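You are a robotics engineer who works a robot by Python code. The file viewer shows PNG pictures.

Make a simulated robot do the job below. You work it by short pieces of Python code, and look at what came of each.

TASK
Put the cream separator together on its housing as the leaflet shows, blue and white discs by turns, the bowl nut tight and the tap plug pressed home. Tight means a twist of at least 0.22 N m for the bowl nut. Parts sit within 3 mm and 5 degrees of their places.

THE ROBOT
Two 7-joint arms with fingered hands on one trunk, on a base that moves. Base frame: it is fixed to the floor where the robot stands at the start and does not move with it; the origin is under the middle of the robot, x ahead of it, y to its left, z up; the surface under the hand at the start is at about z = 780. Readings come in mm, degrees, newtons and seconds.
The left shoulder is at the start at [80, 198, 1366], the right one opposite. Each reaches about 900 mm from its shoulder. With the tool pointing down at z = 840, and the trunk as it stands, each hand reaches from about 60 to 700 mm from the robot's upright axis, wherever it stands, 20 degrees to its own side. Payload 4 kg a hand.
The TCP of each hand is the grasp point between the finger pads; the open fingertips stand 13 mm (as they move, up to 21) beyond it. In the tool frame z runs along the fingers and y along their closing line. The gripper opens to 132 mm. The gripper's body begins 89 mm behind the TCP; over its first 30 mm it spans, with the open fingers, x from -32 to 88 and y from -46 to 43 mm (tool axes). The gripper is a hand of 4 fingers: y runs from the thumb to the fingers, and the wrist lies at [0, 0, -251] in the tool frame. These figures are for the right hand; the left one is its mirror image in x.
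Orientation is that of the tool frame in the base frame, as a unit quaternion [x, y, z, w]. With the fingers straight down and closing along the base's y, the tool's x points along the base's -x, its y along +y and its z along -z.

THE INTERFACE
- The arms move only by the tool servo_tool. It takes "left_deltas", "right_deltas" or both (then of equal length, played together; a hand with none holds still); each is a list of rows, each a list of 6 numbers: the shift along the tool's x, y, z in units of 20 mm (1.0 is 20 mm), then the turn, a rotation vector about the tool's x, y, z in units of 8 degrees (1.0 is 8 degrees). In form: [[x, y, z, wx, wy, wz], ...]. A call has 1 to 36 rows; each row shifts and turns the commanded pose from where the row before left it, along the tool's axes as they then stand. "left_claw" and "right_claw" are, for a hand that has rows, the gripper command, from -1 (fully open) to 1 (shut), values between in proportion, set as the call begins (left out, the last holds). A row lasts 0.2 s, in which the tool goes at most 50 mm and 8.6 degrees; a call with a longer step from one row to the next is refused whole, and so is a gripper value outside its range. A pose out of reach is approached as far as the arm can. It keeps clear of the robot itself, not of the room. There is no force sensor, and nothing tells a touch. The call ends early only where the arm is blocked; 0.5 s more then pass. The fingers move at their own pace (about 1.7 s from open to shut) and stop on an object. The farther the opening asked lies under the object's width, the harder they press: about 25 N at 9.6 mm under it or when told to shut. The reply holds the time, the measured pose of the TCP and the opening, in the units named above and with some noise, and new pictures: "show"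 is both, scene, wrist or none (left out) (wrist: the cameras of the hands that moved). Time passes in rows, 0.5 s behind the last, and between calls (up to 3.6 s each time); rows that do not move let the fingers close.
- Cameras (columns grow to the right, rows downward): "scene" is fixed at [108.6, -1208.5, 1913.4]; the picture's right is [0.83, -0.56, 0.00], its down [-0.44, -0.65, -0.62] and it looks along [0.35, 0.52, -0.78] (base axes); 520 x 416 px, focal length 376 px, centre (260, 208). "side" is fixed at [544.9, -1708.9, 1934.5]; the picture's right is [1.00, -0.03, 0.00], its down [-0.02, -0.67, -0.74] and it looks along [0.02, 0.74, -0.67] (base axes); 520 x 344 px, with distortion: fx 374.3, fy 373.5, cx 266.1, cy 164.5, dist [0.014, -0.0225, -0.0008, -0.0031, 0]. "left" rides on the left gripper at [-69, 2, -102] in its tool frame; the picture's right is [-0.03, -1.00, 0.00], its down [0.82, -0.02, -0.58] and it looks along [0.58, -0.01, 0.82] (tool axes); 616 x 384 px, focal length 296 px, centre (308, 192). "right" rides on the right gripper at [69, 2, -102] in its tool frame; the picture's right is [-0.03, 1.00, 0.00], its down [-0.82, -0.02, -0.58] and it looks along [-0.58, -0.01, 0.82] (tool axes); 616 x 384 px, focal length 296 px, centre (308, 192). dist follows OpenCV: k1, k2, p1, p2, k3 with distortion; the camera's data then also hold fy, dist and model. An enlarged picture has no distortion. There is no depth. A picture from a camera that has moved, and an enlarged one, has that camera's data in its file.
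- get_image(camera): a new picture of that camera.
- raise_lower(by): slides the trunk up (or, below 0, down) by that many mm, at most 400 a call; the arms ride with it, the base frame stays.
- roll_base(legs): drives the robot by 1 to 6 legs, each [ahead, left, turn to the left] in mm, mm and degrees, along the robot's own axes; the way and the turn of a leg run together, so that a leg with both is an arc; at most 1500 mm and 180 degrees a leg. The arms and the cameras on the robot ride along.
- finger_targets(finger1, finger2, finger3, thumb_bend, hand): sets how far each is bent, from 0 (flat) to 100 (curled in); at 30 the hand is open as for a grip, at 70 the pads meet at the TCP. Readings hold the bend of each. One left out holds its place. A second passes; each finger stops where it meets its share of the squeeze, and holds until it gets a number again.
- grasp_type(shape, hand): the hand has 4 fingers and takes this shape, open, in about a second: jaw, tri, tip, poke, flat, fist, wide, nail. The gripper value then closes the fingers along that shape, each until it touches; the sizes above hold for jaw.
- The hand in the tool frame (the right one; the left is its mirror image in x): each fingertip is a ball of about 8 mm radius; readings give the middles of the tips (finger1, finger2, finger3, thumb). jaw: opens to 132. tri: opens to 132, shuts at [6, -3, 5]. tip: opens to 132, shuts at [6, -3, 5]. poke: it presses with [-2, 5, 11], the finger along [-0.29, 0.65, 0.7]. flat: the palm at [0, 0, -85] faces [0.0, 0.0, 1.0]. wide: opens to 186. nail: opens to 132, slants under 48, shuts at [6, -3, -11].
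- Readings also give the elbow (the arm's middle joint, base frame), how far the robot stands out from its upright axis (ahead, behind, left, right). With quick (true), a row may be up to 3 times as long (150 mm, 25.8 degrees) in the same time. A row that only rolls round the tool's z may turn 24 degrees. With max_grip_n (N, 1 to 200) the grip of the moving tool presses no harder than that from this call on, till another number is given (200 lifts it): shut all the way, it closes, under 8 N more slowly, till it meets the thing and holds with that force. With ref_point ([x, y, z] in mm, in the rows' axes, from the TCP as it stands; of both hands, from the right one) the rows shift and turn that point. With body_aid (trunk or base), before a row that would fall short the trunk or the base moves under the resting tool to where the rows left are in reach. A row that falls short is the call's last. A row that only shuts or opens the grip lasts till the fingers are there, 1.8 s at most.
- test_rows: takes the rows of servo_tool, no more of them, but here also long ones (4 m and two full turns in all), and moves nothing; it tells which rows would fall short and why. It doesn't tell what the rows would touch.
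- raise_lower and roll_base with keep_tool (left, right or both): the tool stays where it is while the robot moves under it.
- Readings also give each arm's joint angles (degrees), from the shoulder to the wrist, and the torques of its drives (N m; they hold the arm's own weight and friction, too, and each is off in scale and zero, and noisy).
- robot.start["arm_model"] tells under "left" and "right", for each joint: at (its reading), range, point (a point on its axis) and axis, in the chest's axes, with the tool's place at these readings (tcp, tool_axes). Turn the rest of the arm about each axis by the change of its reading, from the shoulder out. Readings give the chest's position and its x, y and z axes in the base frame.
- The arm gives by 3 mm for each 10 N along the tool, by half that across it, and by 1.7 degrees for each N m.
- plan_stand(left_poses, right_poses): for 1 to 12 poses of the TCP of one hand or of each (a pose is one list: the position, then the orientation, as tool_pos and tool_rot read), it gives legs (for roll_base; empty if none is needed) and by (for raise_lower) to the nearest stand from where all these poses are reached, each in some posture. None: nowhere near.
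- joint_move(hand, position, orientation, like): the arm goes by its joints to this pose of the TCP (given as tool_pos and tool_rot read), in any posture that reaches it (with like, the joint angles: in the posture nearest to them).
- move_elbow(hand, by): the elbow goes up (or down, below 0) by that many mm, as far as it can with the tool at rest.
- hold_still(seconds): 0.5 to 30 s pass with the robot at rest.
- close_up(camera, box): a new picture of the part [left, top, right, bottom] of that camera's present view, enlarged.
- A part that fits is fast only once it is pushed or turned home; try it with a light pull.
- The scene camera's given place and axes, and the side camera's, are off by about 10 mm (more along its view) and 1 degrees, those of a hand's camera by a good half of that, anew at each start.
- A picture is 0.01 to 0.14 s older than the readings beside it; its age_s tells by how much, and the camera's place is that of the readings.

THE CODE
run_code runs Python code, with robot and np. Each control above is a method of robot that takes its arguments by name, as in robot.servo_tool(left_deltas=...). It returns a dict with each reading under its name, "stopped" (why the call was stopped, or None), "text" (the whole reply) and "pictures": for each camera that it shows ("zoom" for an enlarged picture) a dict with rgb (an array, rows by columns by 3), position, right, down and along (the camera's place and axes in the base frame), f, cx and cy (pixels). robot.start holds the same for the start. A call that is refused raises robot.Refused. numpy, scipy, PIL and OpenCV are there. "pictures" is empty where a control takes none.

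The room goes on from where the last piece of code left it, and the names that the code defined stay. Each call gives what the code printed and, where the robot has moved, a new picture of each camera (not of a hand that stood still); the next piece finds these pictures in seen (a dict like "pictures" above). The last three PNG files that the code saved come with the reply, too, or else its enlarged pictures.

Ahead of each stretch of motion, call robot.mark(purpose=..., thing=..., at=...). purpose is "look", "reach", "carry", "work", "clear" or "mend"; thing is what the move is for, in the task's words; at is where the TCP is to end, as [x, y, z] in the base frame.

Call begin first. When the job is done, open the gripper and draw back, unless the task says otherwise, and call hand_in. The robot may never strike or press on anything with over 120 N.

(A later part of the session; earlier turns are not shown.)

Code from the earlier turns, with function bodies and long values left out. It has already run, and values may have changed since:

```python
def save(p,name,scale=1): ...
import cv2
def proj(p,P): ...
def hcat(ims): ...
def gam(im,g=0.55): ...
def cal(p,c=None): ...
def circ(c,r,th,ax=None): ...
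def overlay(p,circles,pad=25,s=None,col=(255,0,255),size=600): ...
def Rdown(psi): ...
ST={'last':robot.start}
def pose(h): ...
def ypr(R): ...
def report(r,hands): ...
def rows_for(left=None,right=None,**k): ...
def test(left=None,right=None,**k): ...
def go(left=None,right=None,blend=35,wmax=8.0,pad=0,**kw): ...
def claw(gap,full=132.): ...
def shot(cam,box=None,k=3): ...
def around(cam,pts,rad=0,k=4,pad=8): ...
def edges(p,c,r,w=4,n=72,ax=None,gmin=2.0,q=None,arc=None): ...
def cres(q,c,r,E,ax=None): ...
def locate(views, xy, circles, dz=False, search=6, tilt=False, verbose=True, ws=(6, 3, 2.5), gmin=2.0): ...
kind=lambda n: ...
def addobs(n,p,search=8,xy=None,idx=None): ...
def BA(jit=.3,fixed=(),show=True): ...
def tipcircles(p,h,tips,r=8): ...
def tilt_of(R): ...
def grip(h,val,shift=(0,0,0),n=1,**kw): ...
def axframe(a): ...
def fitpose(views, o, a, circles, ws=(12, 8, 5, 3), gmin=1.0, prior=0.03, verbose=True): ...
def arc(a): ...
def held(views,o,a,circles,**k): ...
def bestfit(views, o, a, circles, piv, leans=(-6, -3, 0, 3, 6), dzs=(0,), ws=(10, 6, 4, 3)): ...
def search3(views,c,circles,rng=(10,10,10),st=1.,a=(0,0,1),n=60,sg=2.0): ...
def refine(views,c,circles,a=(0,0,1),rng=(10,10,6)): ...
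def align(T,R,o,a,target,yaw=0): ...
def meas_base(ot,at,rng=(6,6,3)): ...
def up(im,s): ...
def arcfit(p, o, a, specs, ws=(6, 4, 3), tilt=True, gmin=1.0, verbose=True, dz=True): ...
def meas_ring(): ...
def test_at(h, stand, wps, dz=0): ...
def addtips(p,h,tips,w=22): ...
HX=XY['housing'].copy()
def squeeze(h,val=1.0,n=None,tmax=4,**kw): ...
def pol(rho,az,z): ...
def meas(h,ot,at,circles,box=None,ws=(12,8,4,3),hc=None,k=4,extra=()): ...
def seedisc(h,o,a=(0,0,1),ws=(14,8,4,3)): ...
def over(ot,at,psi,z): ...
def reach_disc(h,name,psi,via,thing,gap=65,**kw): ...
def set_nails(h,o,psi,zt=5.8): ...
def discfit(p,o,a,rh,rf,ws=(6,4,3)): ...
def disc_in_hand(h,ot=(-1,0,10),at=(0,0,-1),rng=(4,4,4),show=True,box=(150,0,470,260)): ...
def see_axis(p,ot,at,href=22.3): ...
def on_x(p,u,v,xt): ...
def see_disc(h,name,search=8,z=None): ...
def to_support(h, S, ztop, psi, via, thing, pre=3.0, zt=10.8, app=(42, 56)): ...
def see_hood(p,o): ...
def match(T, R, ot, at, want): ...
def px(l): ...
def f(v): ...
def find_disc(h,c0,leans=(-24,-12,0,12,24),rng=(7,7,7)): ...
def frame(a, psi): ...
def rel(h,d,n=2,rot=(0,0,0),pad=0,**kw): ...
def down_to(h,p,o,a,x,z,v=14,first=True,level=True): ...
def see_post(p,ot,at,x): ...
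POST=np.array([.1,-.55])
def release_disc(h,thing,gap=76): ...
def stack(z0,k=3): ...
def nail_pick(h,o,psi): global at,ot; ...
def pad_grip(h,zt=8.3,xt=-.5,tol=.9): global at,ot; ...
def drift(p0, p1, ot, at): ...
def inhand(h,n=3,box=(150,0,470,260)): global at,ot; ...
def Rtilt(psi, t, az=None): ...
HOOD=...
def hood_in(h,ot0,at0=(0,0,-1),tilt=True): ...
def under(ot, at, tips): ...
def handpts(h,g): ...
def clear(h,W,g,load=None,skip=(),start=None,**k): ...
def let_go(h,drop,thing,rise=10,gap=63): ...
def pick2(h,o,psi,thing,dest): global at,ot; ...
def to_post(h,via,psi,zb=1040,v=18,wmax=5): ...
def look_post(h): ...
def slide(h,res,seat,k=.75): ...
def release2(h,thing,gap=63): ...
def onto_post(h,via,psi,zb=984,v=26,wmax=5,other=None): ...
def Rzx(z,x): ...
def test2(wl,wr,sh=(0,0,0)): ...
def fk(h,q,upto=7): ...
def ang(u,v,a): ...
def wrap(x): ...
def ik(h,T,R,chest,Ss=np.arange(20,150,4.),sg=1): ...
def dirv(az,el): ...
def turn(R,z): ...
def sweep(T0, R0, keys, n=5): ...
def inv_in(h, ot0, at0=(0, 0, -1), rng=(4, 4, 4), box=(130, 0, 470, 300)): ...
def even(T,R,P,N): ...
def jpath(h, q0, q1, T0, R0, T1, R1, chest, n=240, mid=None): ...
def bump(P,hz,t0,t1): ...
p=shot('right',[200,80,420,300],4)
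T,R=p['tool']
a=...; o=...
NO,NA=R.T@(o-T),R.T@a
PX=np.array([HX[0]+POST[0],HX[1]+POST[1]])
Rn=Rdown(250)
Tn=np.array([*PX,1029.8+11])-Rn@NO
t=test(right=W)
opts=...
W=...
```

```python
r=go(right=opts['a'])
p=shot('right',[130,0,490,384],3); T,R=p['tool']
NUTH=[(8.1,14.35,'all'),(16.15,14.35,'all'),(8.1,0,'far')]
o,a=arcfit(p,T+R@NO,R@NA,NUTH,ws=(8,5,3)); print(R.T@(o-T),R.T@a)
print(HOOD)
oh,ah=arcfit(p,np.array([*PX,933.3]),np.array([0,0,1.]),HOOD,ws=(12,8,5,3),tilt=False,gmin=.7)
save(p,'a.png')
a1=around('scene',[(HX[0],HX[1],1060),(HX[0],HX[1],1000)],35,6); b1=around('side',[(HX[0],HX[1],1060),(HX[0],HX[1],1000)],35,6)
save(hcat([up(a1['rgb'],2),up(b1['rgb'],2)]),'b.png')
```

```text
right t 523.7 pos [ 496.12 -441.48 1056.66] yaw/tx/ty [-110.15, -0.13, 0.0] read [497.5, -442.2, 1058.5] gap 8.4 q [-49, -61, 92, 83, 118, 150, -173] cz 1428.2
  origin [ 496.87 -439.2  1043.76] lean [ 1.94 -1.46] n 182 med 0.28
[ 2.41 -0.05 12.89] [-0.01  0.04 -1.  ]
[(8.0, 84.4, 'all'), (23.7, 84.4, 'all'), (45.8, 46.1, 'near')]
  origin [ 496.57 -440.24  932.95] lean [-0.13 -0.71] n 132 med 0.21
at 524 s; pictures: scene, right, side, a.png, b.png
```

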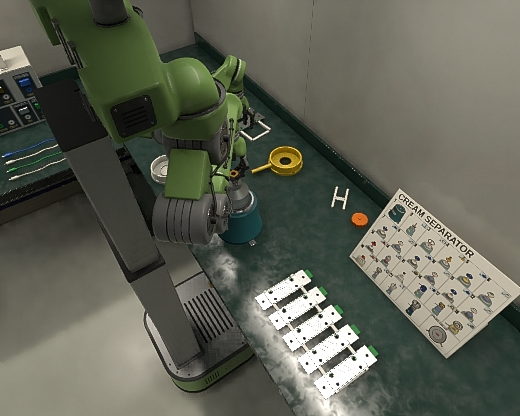

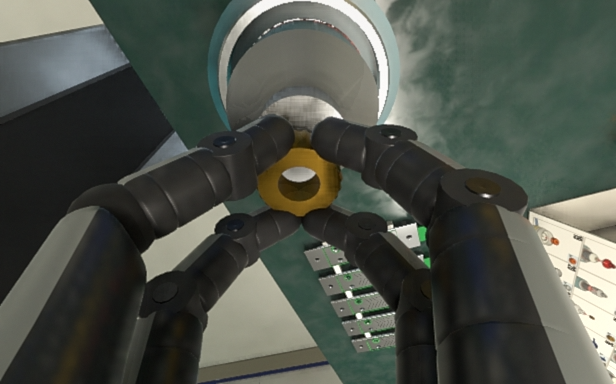

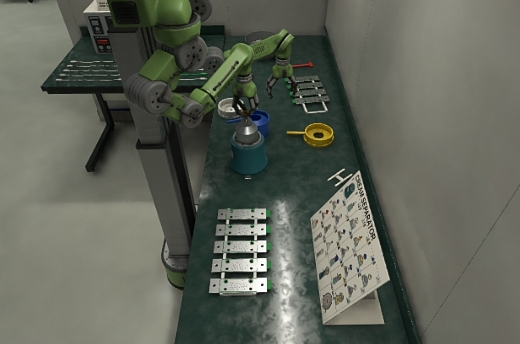

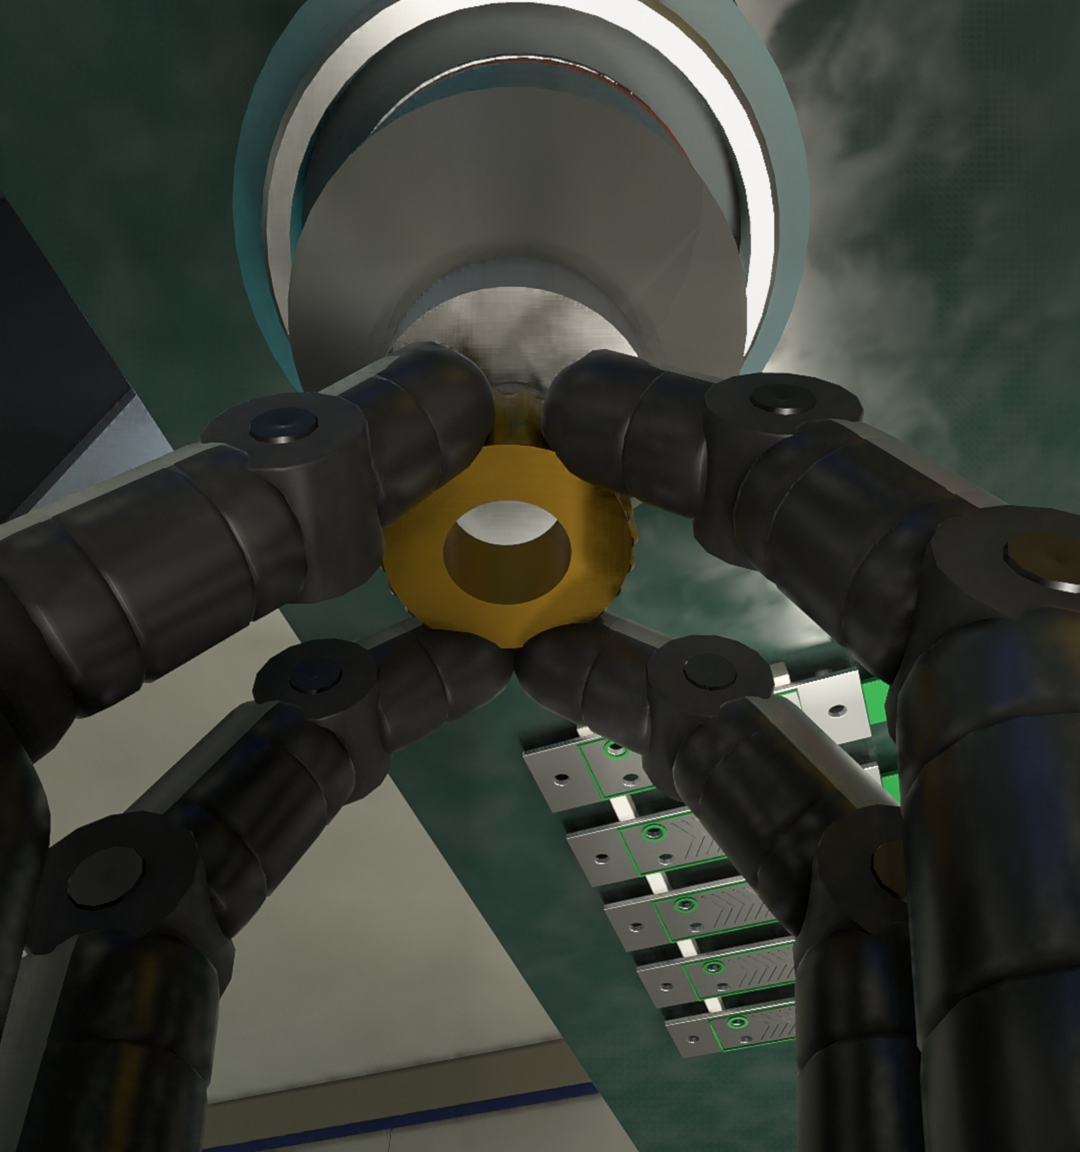

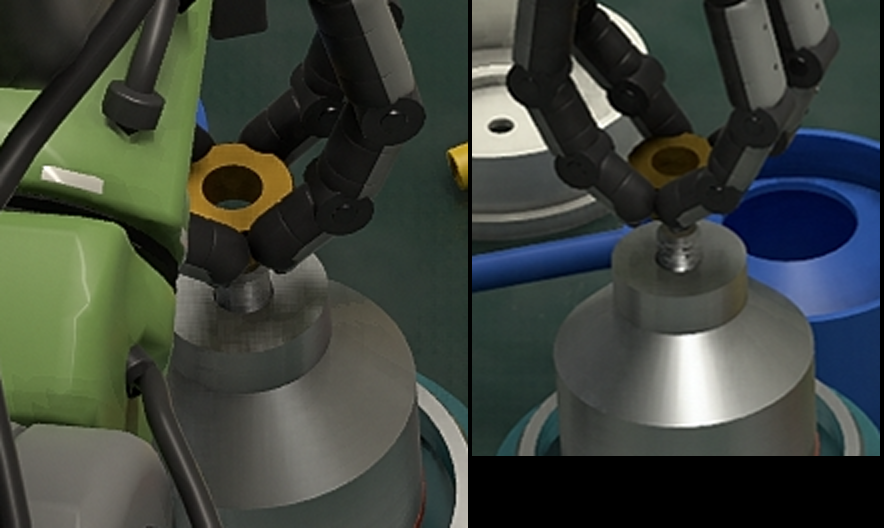

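```python
print(r['right_fingertips'],r["right joints allow a turn about the tool's z of"],r['right_joint torques'])
ims=[]
for v in (a1,b1):
    q=cal(v)
    on,_=arcfit(v,np.array([496.8,-440,1043.]),np.array([0,0,1.]),[(8.1,14.35,'all')],ws=(8,5,3),tilt=False,dz=False); g=ST['geo']
    ok,_=arcfit(v,np.array([*PX,933.3]),np.array([0,0,1.]),[(23.7,84.4,'near'),(45.8,46.1,'near')],ws=(8,5,3),tilt=False,dz=False); g=g+ST['geo']
    d=on-ok; rt=np.array(q['right'])[:2]; rt=rt/np.linalg.norm(rt); fw=np.array([-rt[1],rt[0]])
    print(v['cam'],'nut-hood along right',rt,d[:2]@rt,'fw',d[:2]@fw, 'slope',(on-q['position'])/ (on-q['position'])[2])
    ims.append(overlay(v,g,size=600))
save(hcat(ims),'b.png')
```

```text
[[16.7, 13.5, 3.7], [-17.4, 8.4, 3.3], [-18.2, -7.3, 4.2], [19.5, -8.1, 3.0]] [350.0, 0.0] [-0.22, 3.64, 11.35, 7.38, 0.21, 0.22, 0.09]
  origin [ 498.12 -440.12 1043.  ] lean [-0. -0.] n 93 med 0.22
  origin [ 497.78 -441.23  933.3 ] lean [0. 0.] n 90 med 0.47
scene nut-hood along right [ 0.83 -0.56] -0.3405339718645931 fw 1.112164001508276 slope [-0.46 -0.88  1.  ]
  origin [ 497.72 -438.89 1043.  ] lean [-0. -0.] n 91 med 0.13
  origin [ 497.42 -440.61  933.3 ] lean [0. 0.] n 131 med 0.39
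side nut-hood along right [ 1.   -0.03] 0.2421488041596464 fw 1.7293963751881996 slope [ 0.05 -1.42  1.  ]
at 524 s; pictures: b.png
```

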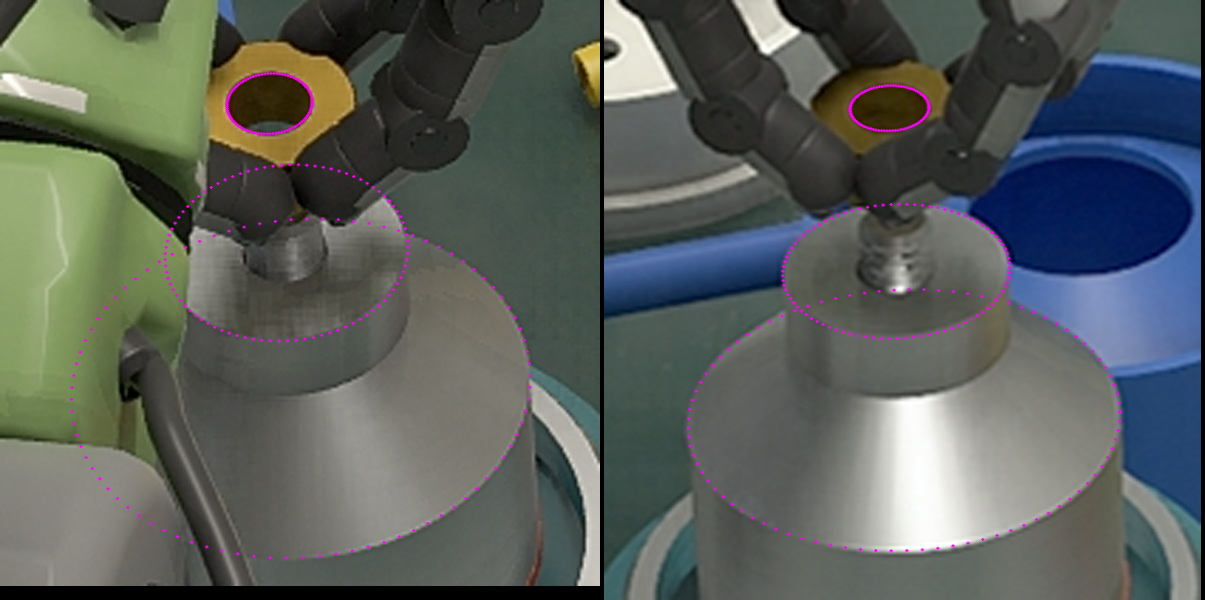

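```python
T,R=pose('right')
r=rel('right',R.T@np.array([-0.1,-1.1,-8]),n=2)
r=rel('right',R.T@np.array([0,0,-8.]),n=3); report(r,['right'])
def nutlook(sv=True,z0=None):
    p=shot('right',[170,0,450,300],3); T,R=p['tool']
    o,a=arcfit(p,T+R@NO,R@NA,[(8.1,14.35,'all'),(16.15,14.35,'all')],ws=(8,5,3),verbose=False); g=ST['geo']
    oh,ah=arcfit(p,np.array([*PX,933.3]),np.array([0,0,1.]),[(23.7,84.4,'near'),(45.8,46.1,'near')],ws=(8,5,3),tilt=False,gmin=.7,verbose=False)
    print('  hand cam: nut in tool',R.T@(o-T),R.T@a,'nut-hood',o-oh-[0,0,84.4],'hood in tool',R.T@(oh+[0,0,84.4]-T))
    ims=[cv2.resize(gam(p['rgb'],.75),None,fx=.75,fy=.75,interpolation=cv2.INTER_AREA)]
    for c in ('scene','side'):
        v=around(c,[(HX[0],HX[1],1050),(HX[0],HX[1],940)],50,6); q=cal(v)
        on,_=arcfit(v,np.array([*PX,o[2] if z0 is None else z0]),np.array([0,0,1.]),[(8.1,14.35,'all')],ws=(8,5,3),tilt=False,dz=False,verbose=False); n1=ST['n']
        ok,_=arcfit(v,np.array([*PX,933.3]),np.array([0,0,1.]),[(23.7,84.4,'near'),(45.8,46.1,'near')],ws=(8,5,3),tilt=False,dz=False,verbose=False)
        d=on-ok; rt=np.array(q['right'])[:2]; rt=rt/np.linalg.norm(rt); fw=np.array([-rt[1],rt[0]]); s=(on-q['position']); s=s[:2]@fw/-s[2]
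        print('  ',c,'lateral',round(d[:2]@rt,2),'nut bottom over neck (if centred)',round(d[2]-84.4+d[:2]@fw/s,2),'n',n1,'hood',ok[:2])
        ims.append(up(v['rgb'],2) if c=='side' else cv2.resize(v['rgb'],None,fx=1.5,fy=1.5,interpolation=cv2.INTER_CUBIC))
    if sv: save(hcat(ims),'a.png')
    return o,a,T,R
o,a,T,R=nutlook(); print(r['right_joint torques'],r['right_fingertips'])
```

```text
right t 526.4 pos [ 496.4  -442.13 1040.81] yaw/tx/ty [-110.11, -0.0, -0.01] read [497.4, -443.8, 1041.1] gap 8.4 q [-49, -59, 87, 85, 120, 147, -171] cz 1428.1
  hand cam: nut in tool [ 2.93  0.04 12.57] [-0.04  0.03 -1.  ] nut-hood [ 0.29 -0.43 10.2 ] hood in tool [ 3.24 -0.38 22.76]
   scene lateral 0.86 nut bottom over neck (if centred) 8.47 n 95 hood [ 497.62 -441.5 ]
   side lateral 0.59 nut bottom over neck (if centred) 8.67 n 88 hood [ 497.41 -440.98]
[-0.44, 3.12, 10.87, 7.15, 0.07, 0.11, 0.1] [[16.7, 13.5, 3.7], [-17.4, 8.4, 3.3], [-18.2, -7.3, 4.2], [19.5, -8.1, 3.0]]
at 526 s; pictures: scene, right, side, a.png
```

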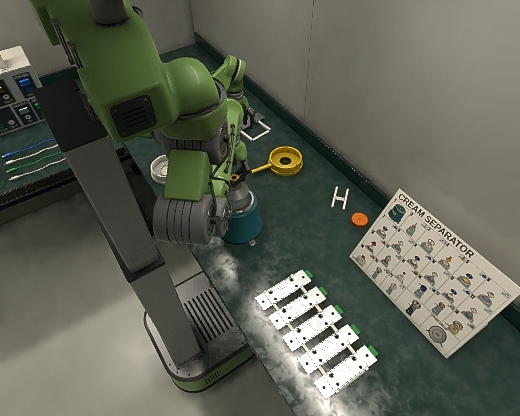

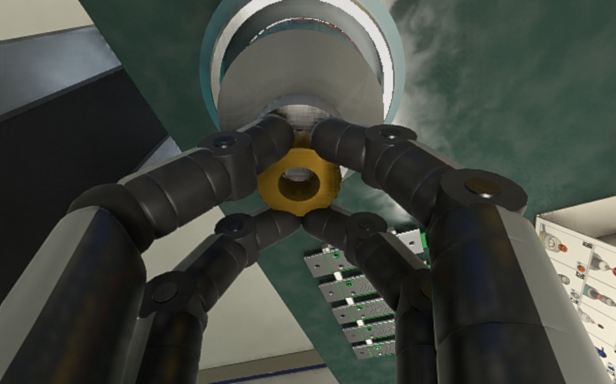

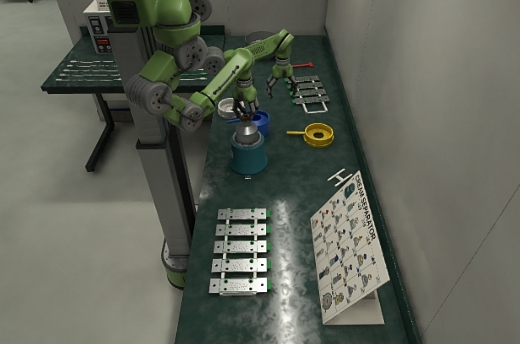

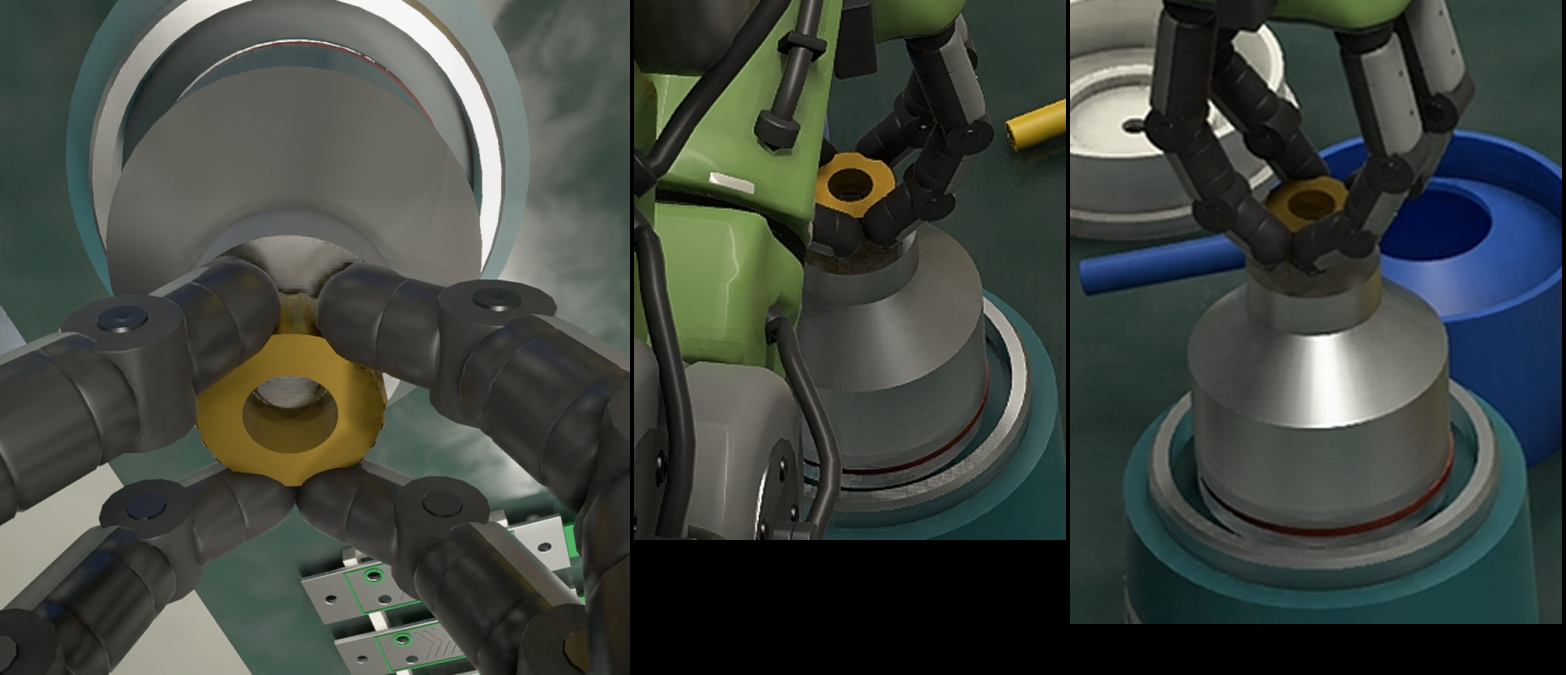

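```python
r=rel('right',R.T@np.array([-0.4,0.5,-3.]),n=2); report(r,['right'])
o,a,T,R=nutlook(); print(r['right_joint torques'],r['right_fingertips'])
for row,ref in (([0,0,0,0,0,2.5],[2,0,0]),([0,0,0.01,0,0,2.5],None),([0,0,0,0,0,2.5],None),([0,0,0.01,0,0,2.5],[2,0,0])):
    try:
        kw={'ref_point':ref} if ref else {}
        print(robot.test_rows(right_deltas=[row]*16,**kw)['text'][:300])
    except Exception as e: print('ERR',e)
```

```text
right t 527.3 pos [ 497.46 -442.99 1037.75] yaw/tx/ty [-110.24, 0.06, -0.25] read [497.7, -442.2, 1039.4] gap 8.1 q [-49, -59, 87, 84, 120, 147, -171] cz 1428.5
  hand cam: nut in tool [ 2.93 -0.01 12.6 ] [-0.02  0.   -1.  ] nut-hood [ 0.27 -1.32  7.23] hood in tool [ 4.1  -0.74 19.82]
   scene lateral 0.4 nut bottom over neck (if centred) 6.07 n 90 hood [ 497.43 -442.02]
   side lateral 0.33 nut bottom over neck (if centred) 6.11 n 73 hood [ 497.4  -441.48]
[-1.06, 3.32, 10.87, 7.05, 0.4, 0.34, 0.14] [[16.7, 13.5, 3.7], [-17.4, 8.4, 3.3], [-18.2, -7.3, 4.2], [20.1, -9.1, 3.9]]
every row is in reach
right fingertips at the last pose, as now bent (base frame): [[505.0, -422.0, 1035.0], [512.0, -458.0, 1036.0], [498.0, -463.0, 1035.0], [483.0, -428.0, 1035.0]]
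every row is in reach
right fingertips at the last pose, as now bent (base frame): [[503.0, -422.0, 1032.0], [511.0, -458.0, 1033.0], [497.0, -463.0, 1032.0], [482.0, -428.0, 1032.0]]
every row is in reach
right fingertips at the last pose, as now bent (base frame): [[503.0, -422.0, 1035.0], [511.0, -458.0, 1036.0], [497.0, -463.0, 1035.0], [482.0, -428.0, 1035.0]]
every row is in reach
right fingertips at the last pose, as now bent (base frame): [[505.0, -422.0, 1032.0], [512.0, -458.0, 1033.0], [498.0, -463.0, 1032.0], [483.0, -428.0, 1032.0]]
at 527 s; pictures: scene, side, a.png
```

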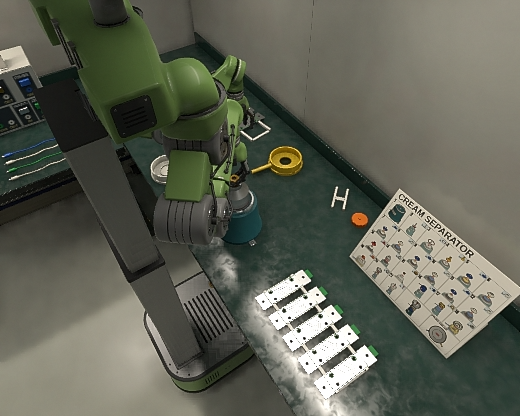

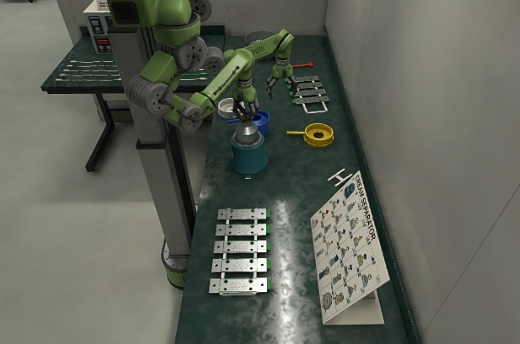

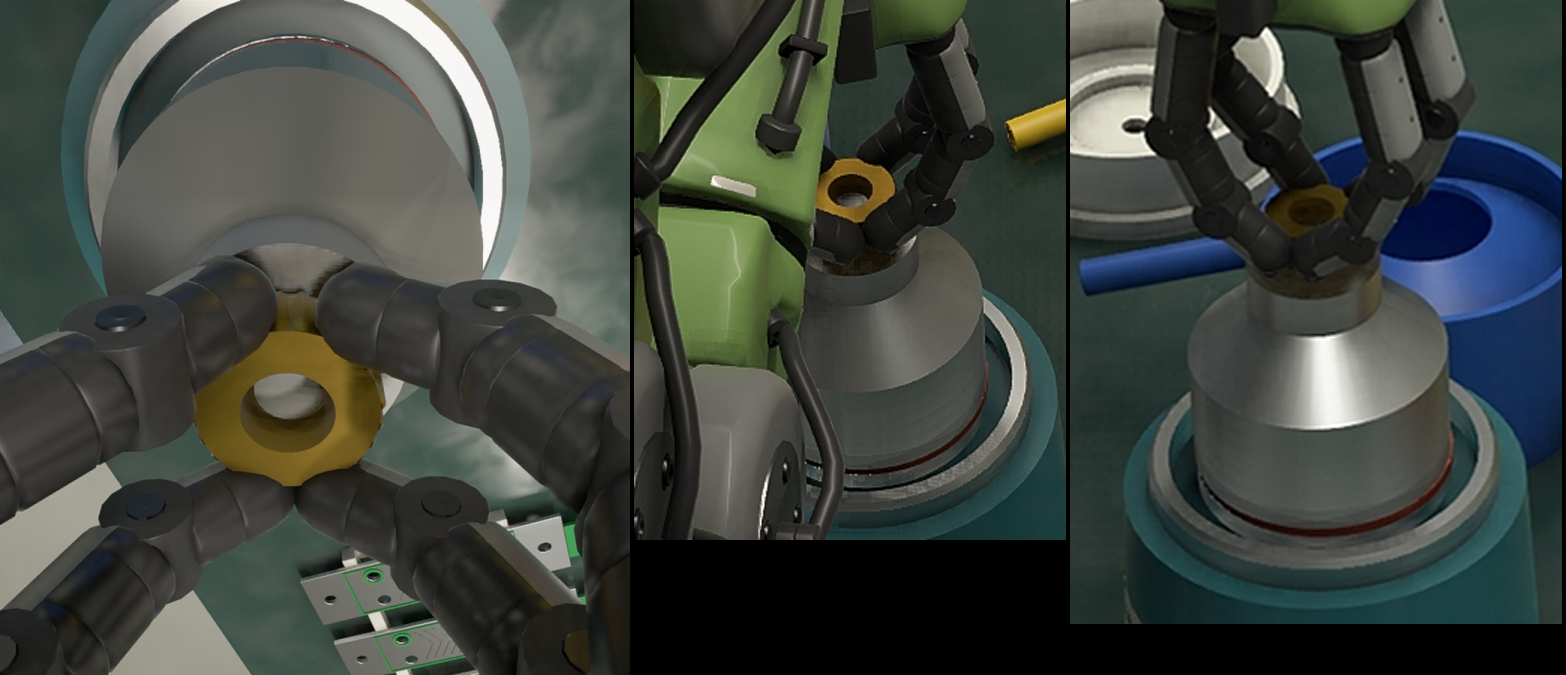

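```python
robot.mark(purpose='work',thing='bowl nut',at=[497.5,-441.1,1032])
def twist(deg,dz,n,ref=(1.7,0,0),first=(0,0,0)):
    rows=[[0,0,dz/20/n,0,0,deg/8/n] for _ in range(n)]
    rows[0]=[rows[0][0]+first[0]/20,rows[0][1]+first[1]/20,rows[0][2]+first[2]/20,0,0,rows[0][5]]
    r=robot.servo_tool(right_deltas=[[float(v) for v in x] for x in rows],ref_point=list(map(float,ref))); report(r,['right'])
    print('  torques',r['right_joint torques'],'tips',r['right_fingertips'],r["right joints allow a turn about the tool's z of"]); return r
r=twist(120,1.5,8,first=(0.7,0,0))
o,a,T,R=nutlook()
```

```text
right t 529.4 pos [ 496.95 -438.02 1038.02] yaw/tx/ty [129.63, -0.61, 0.49] read [497.8, -438.6, 1039.1] gap 8.1 q [-49, -50, 75, 91, 112, 158, -59] cz 1433.1
  torques [-0.01, 2.93, 9.66, 6.32, -0.54, -0.52, 0.13] tips [[16.7, 13.5, 3.7], [-17.4, 8.4, 3.3], [-18.2, -7.3, 4.2], [20.1, -9.1, 3.9]] [230.0, -130.0]
  hand cam: nut in tool [ 3.91  0.01 11.35] [-0.03  0.01 -1.  ] nut-hood [ 1.09 -0.42  7.36] hood in tool [ 2.99  0.56 18.72]
   scene lateral 0.52 nut bottom over neck (if centred) 8.89 n 46 hood [ 497.53 -440.69]
   side lateral 0.7 nut bottom over neck (if centred) 5.88 n 49 hood [ 497.14 -439.96]
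at 529 s; pictures: scene, right, side, a.png
```

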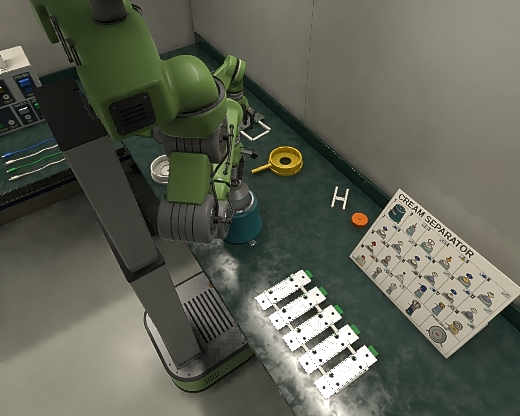

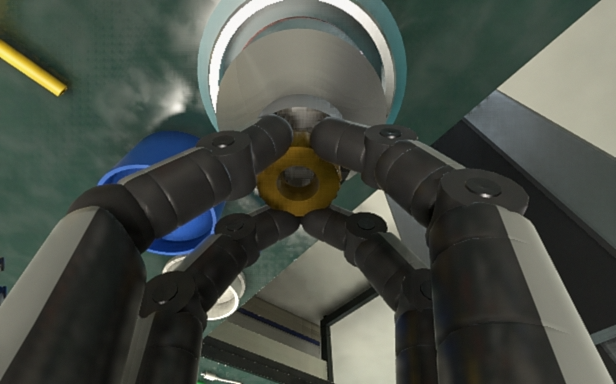

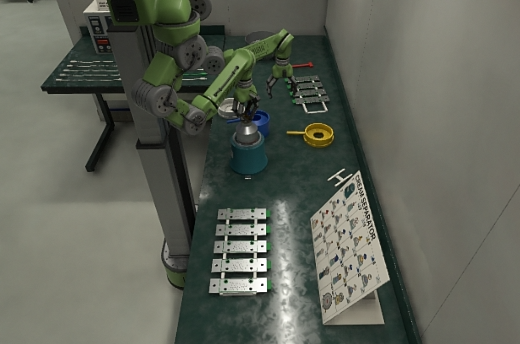

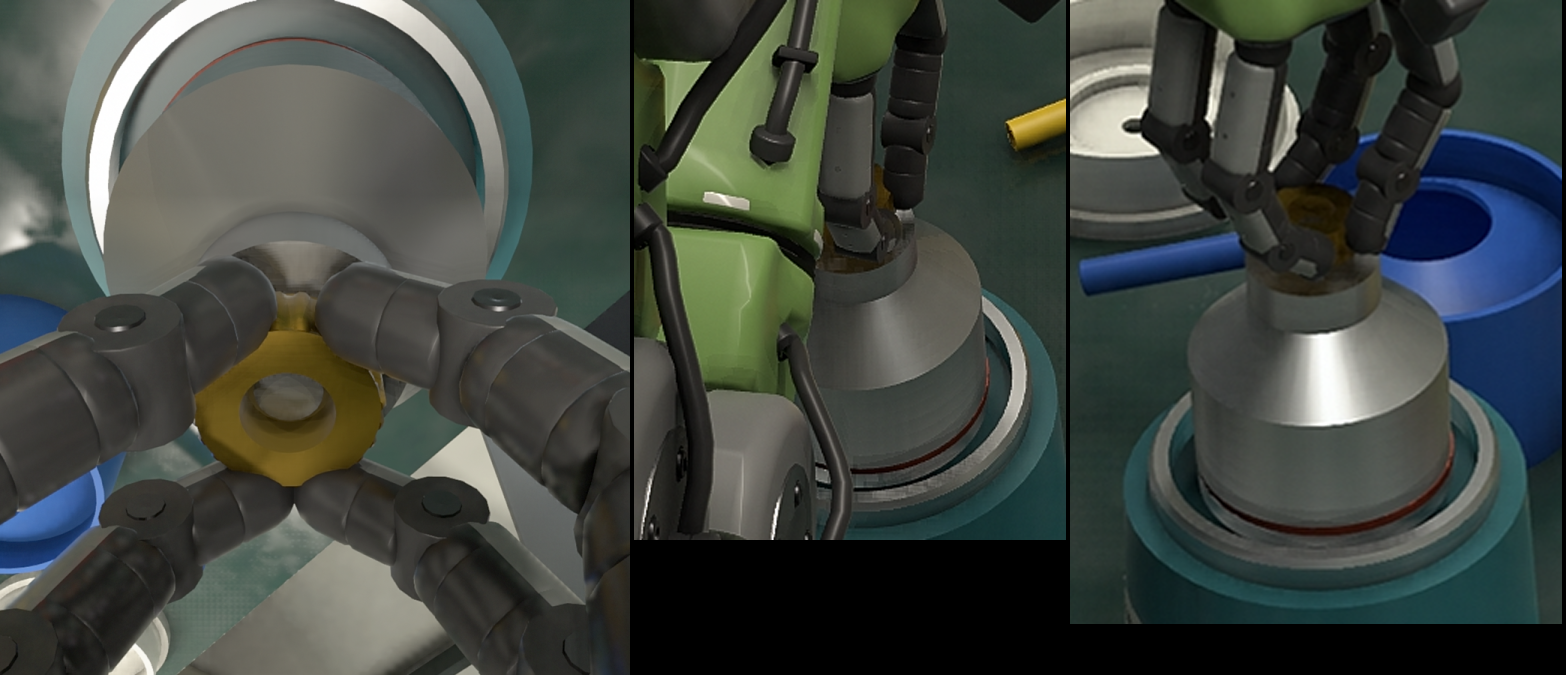

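```python
def nutdepth(name='b.png'):
    p=shot('right',[250,130,350,226],6); T,R=p['tool']
    o,a=arcfit(p,T+R@np.array([2.9,0,12.6]),-R[:,2],[(8.1,14.35,'all'),(16.15,14.35,'all')],ws=(14,8,4),tilt=False,dz=False,verbose=False,gmin=.3); g=ST['geo']
    q=cal(p); best=[]
    im=cv2.GaussianBlur(p['rgb'].astype(np.float32),(0,0),1.2)
    th=np.linspace(0,2*np.pi,120); A=axframe(a); d=A.T@(q['position']-o); a0=np.arctan2(d[1],d[0]); th=a0+np.pi+np.linspace(-.9,.9,40)
    for dep in np.arange(0,14,.1):
        c=o+a*(14.35-dep); u1=proj(q,circ(c,6.0,th,A)); u2=proj(q,circ(c,6.6,th,A))
        s=lambda u: cv2.remap(im,(u[:,0]-.5).astype(np.float32)[None],(u[:,1]-.5).astype(np.float32)[None],cv2.INTER_LINEAR)[0]
        best.append((float((s(u1)-s(u2))[:,2].mean()),dep))
    dep=max(best)[1]; print('  post top lies',round(dep,1),'under nut top -> nut bottom over neck',round(12.1-14.35+dep,1),'score',round(max(best)[0],1))
    save(np.hstack([gam(p['rgb'],.6),cv2.resize(overlay(p,g+[(*(o+a*(14.35-dep)),6.3,A)],pad=10),p['rgb'].shape[1::-1])]),name); return dep,p
dep,pN1=nutdepth()
```

```text
post top lies 7.5 under nut top -> nut bottom over neck 5.2 score 33.3
at 529 s; pictures: b.png
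```

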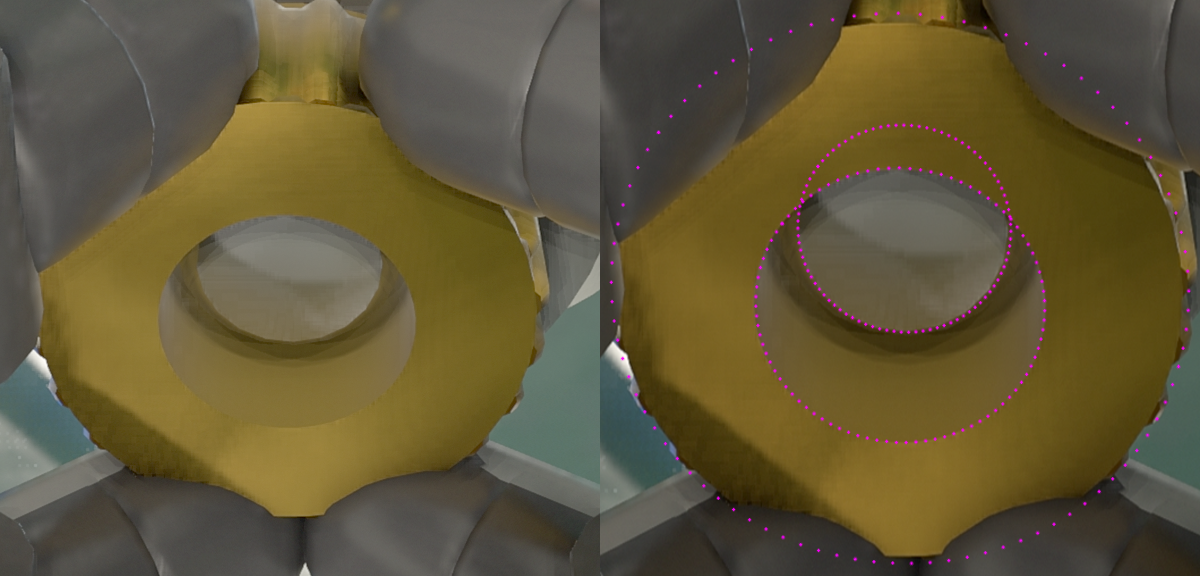

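```python
r=twist(216,1.8,12,ref=(1.7,0.5,0),first=(0,0.6,0))
o,a,T,R=nutlook(); dep,pN2=nutdepth()
```

```text
right t 532.3 pos [ 496.59 -444.16 1037.63] yaw/tx/ty [-86.4, 0.19, -0.27] read [497.2, -444.5, 1038.8] gap 8.1 q [-49, -47, 70, 95, 105, 164, 150] cz 1433.8
  torques [-1.81, 3.37, 9.75, 6.13, 0.84, 0.79, 0.07] tips [[16.7, 13.5, 3.7], [-17.4, 8.4, 3.3], [-18.2, -7.3, 4.2], [20.1, -9.1, 3.9]] [20.0, -340.0]
  hand cam: nut in tool [ 1.73 -0.1  14.02] [ 0.01 -0.   -1.  ] nut-hood [ 0.09 -1.34  4.68] hood in tool [ 3.09 -0.13 18.69]
   scene lateral 0.69 nut bottom over neck (if centred) 4.41 n 84 hood [ 496.6  -441.03]
   side lateral 1.18 nut bottom over neck (if centred) 10.27 n 30 hood [ 496.43 -440.37]
  post top lies 7.2 under nut top -> nut bottom over neck 5.0 score 92.0
at 532 s; pictures: scene, right, side, a.png, b.png
```

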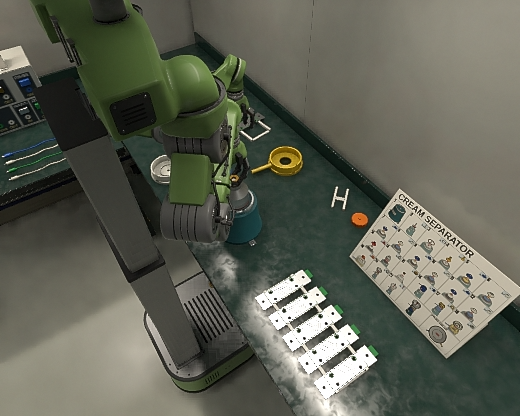

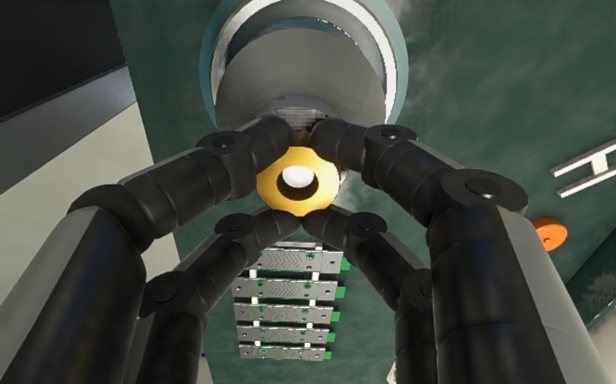

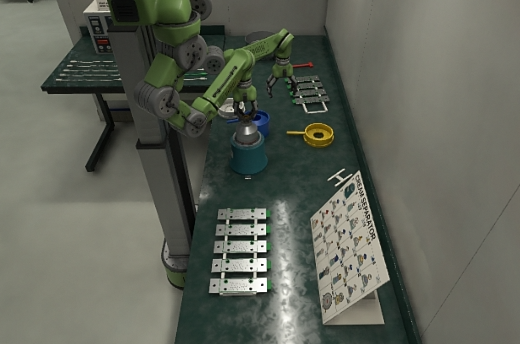

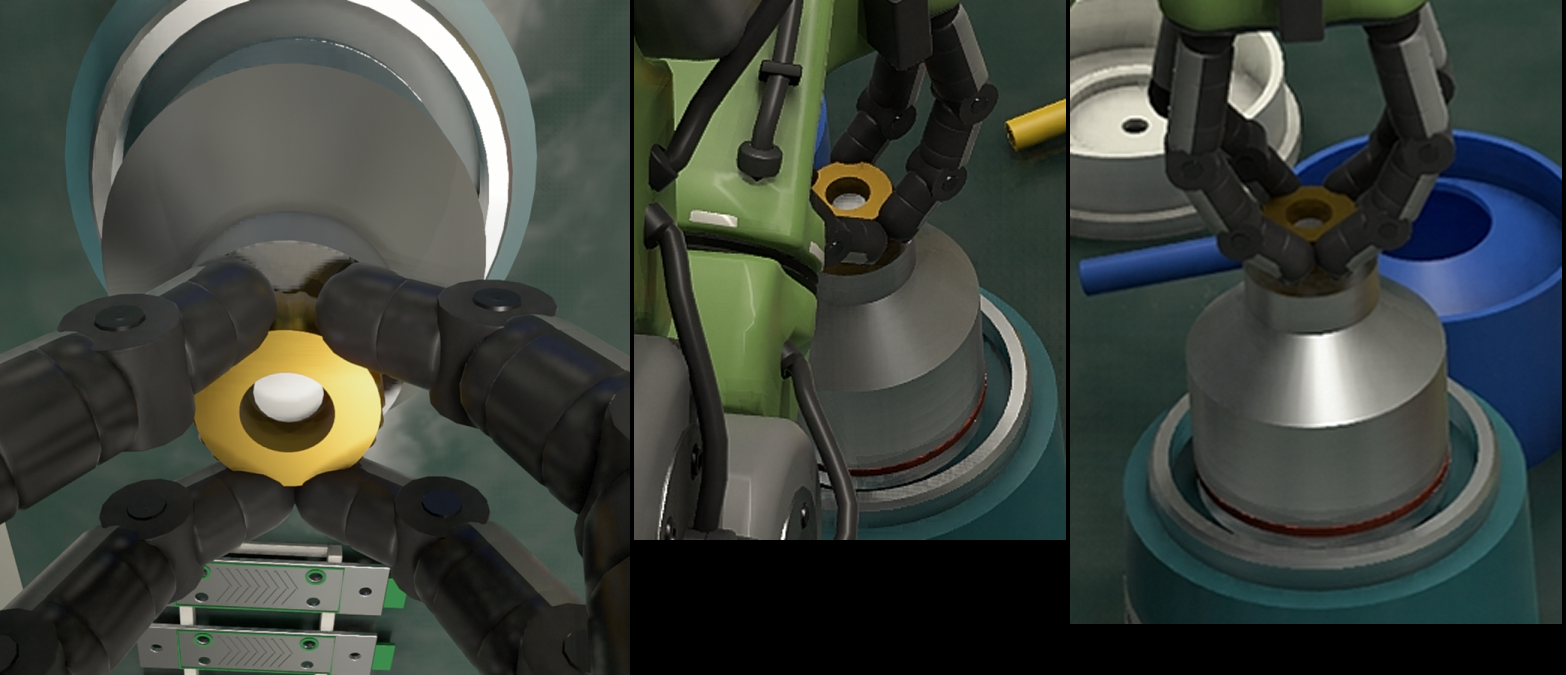

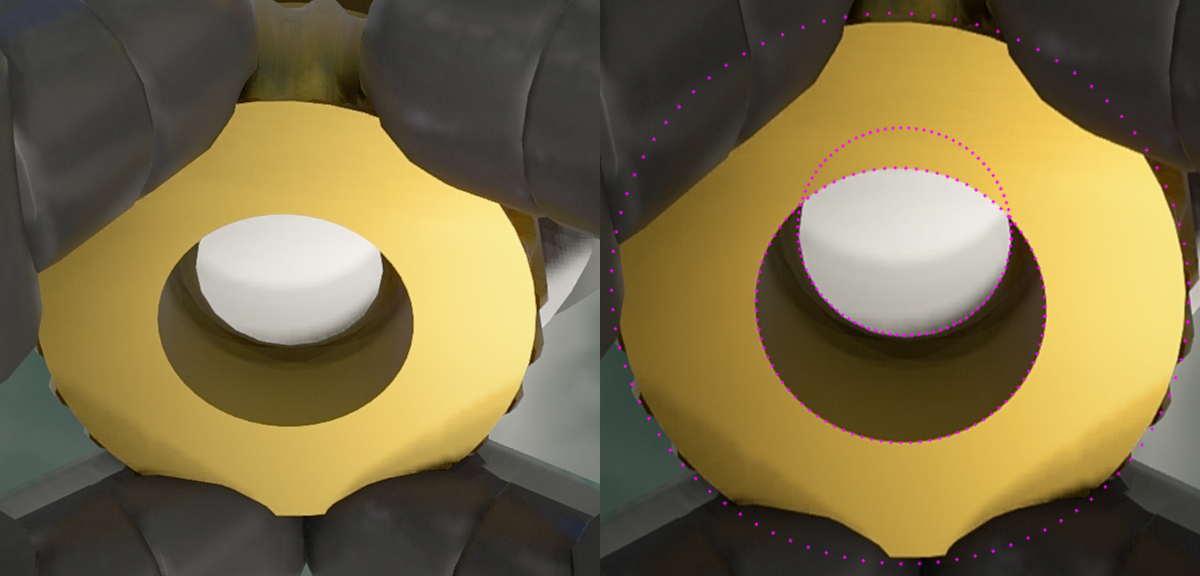

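```python
def crop(p,k=3): 
    c=p['rgb'][200:380,170:410].astype(np.float32); lo,hi=np.percentile(c,1),np.percentile(c,99)
    return cv2.resize(np.clip((c-lo)/(hi-lo)*255,0,255).astype(np.uint8),None,fx=k,fy=k,interpolation=cv2.INTER_CUBIC)
save(np.hstack([crop(pN1),crop(pN2)]),'a.png')
pH=shot('right',[200,0,420,130],6); save(gam(pH['rgb'],.6),'b.png')
pl=robot.get_image(camera='left')['pictures']['left']; save(up(pl['rgb'],2),'c.png')
```

```text
at 532 s; pictures: a.png, b.png, c.png
```

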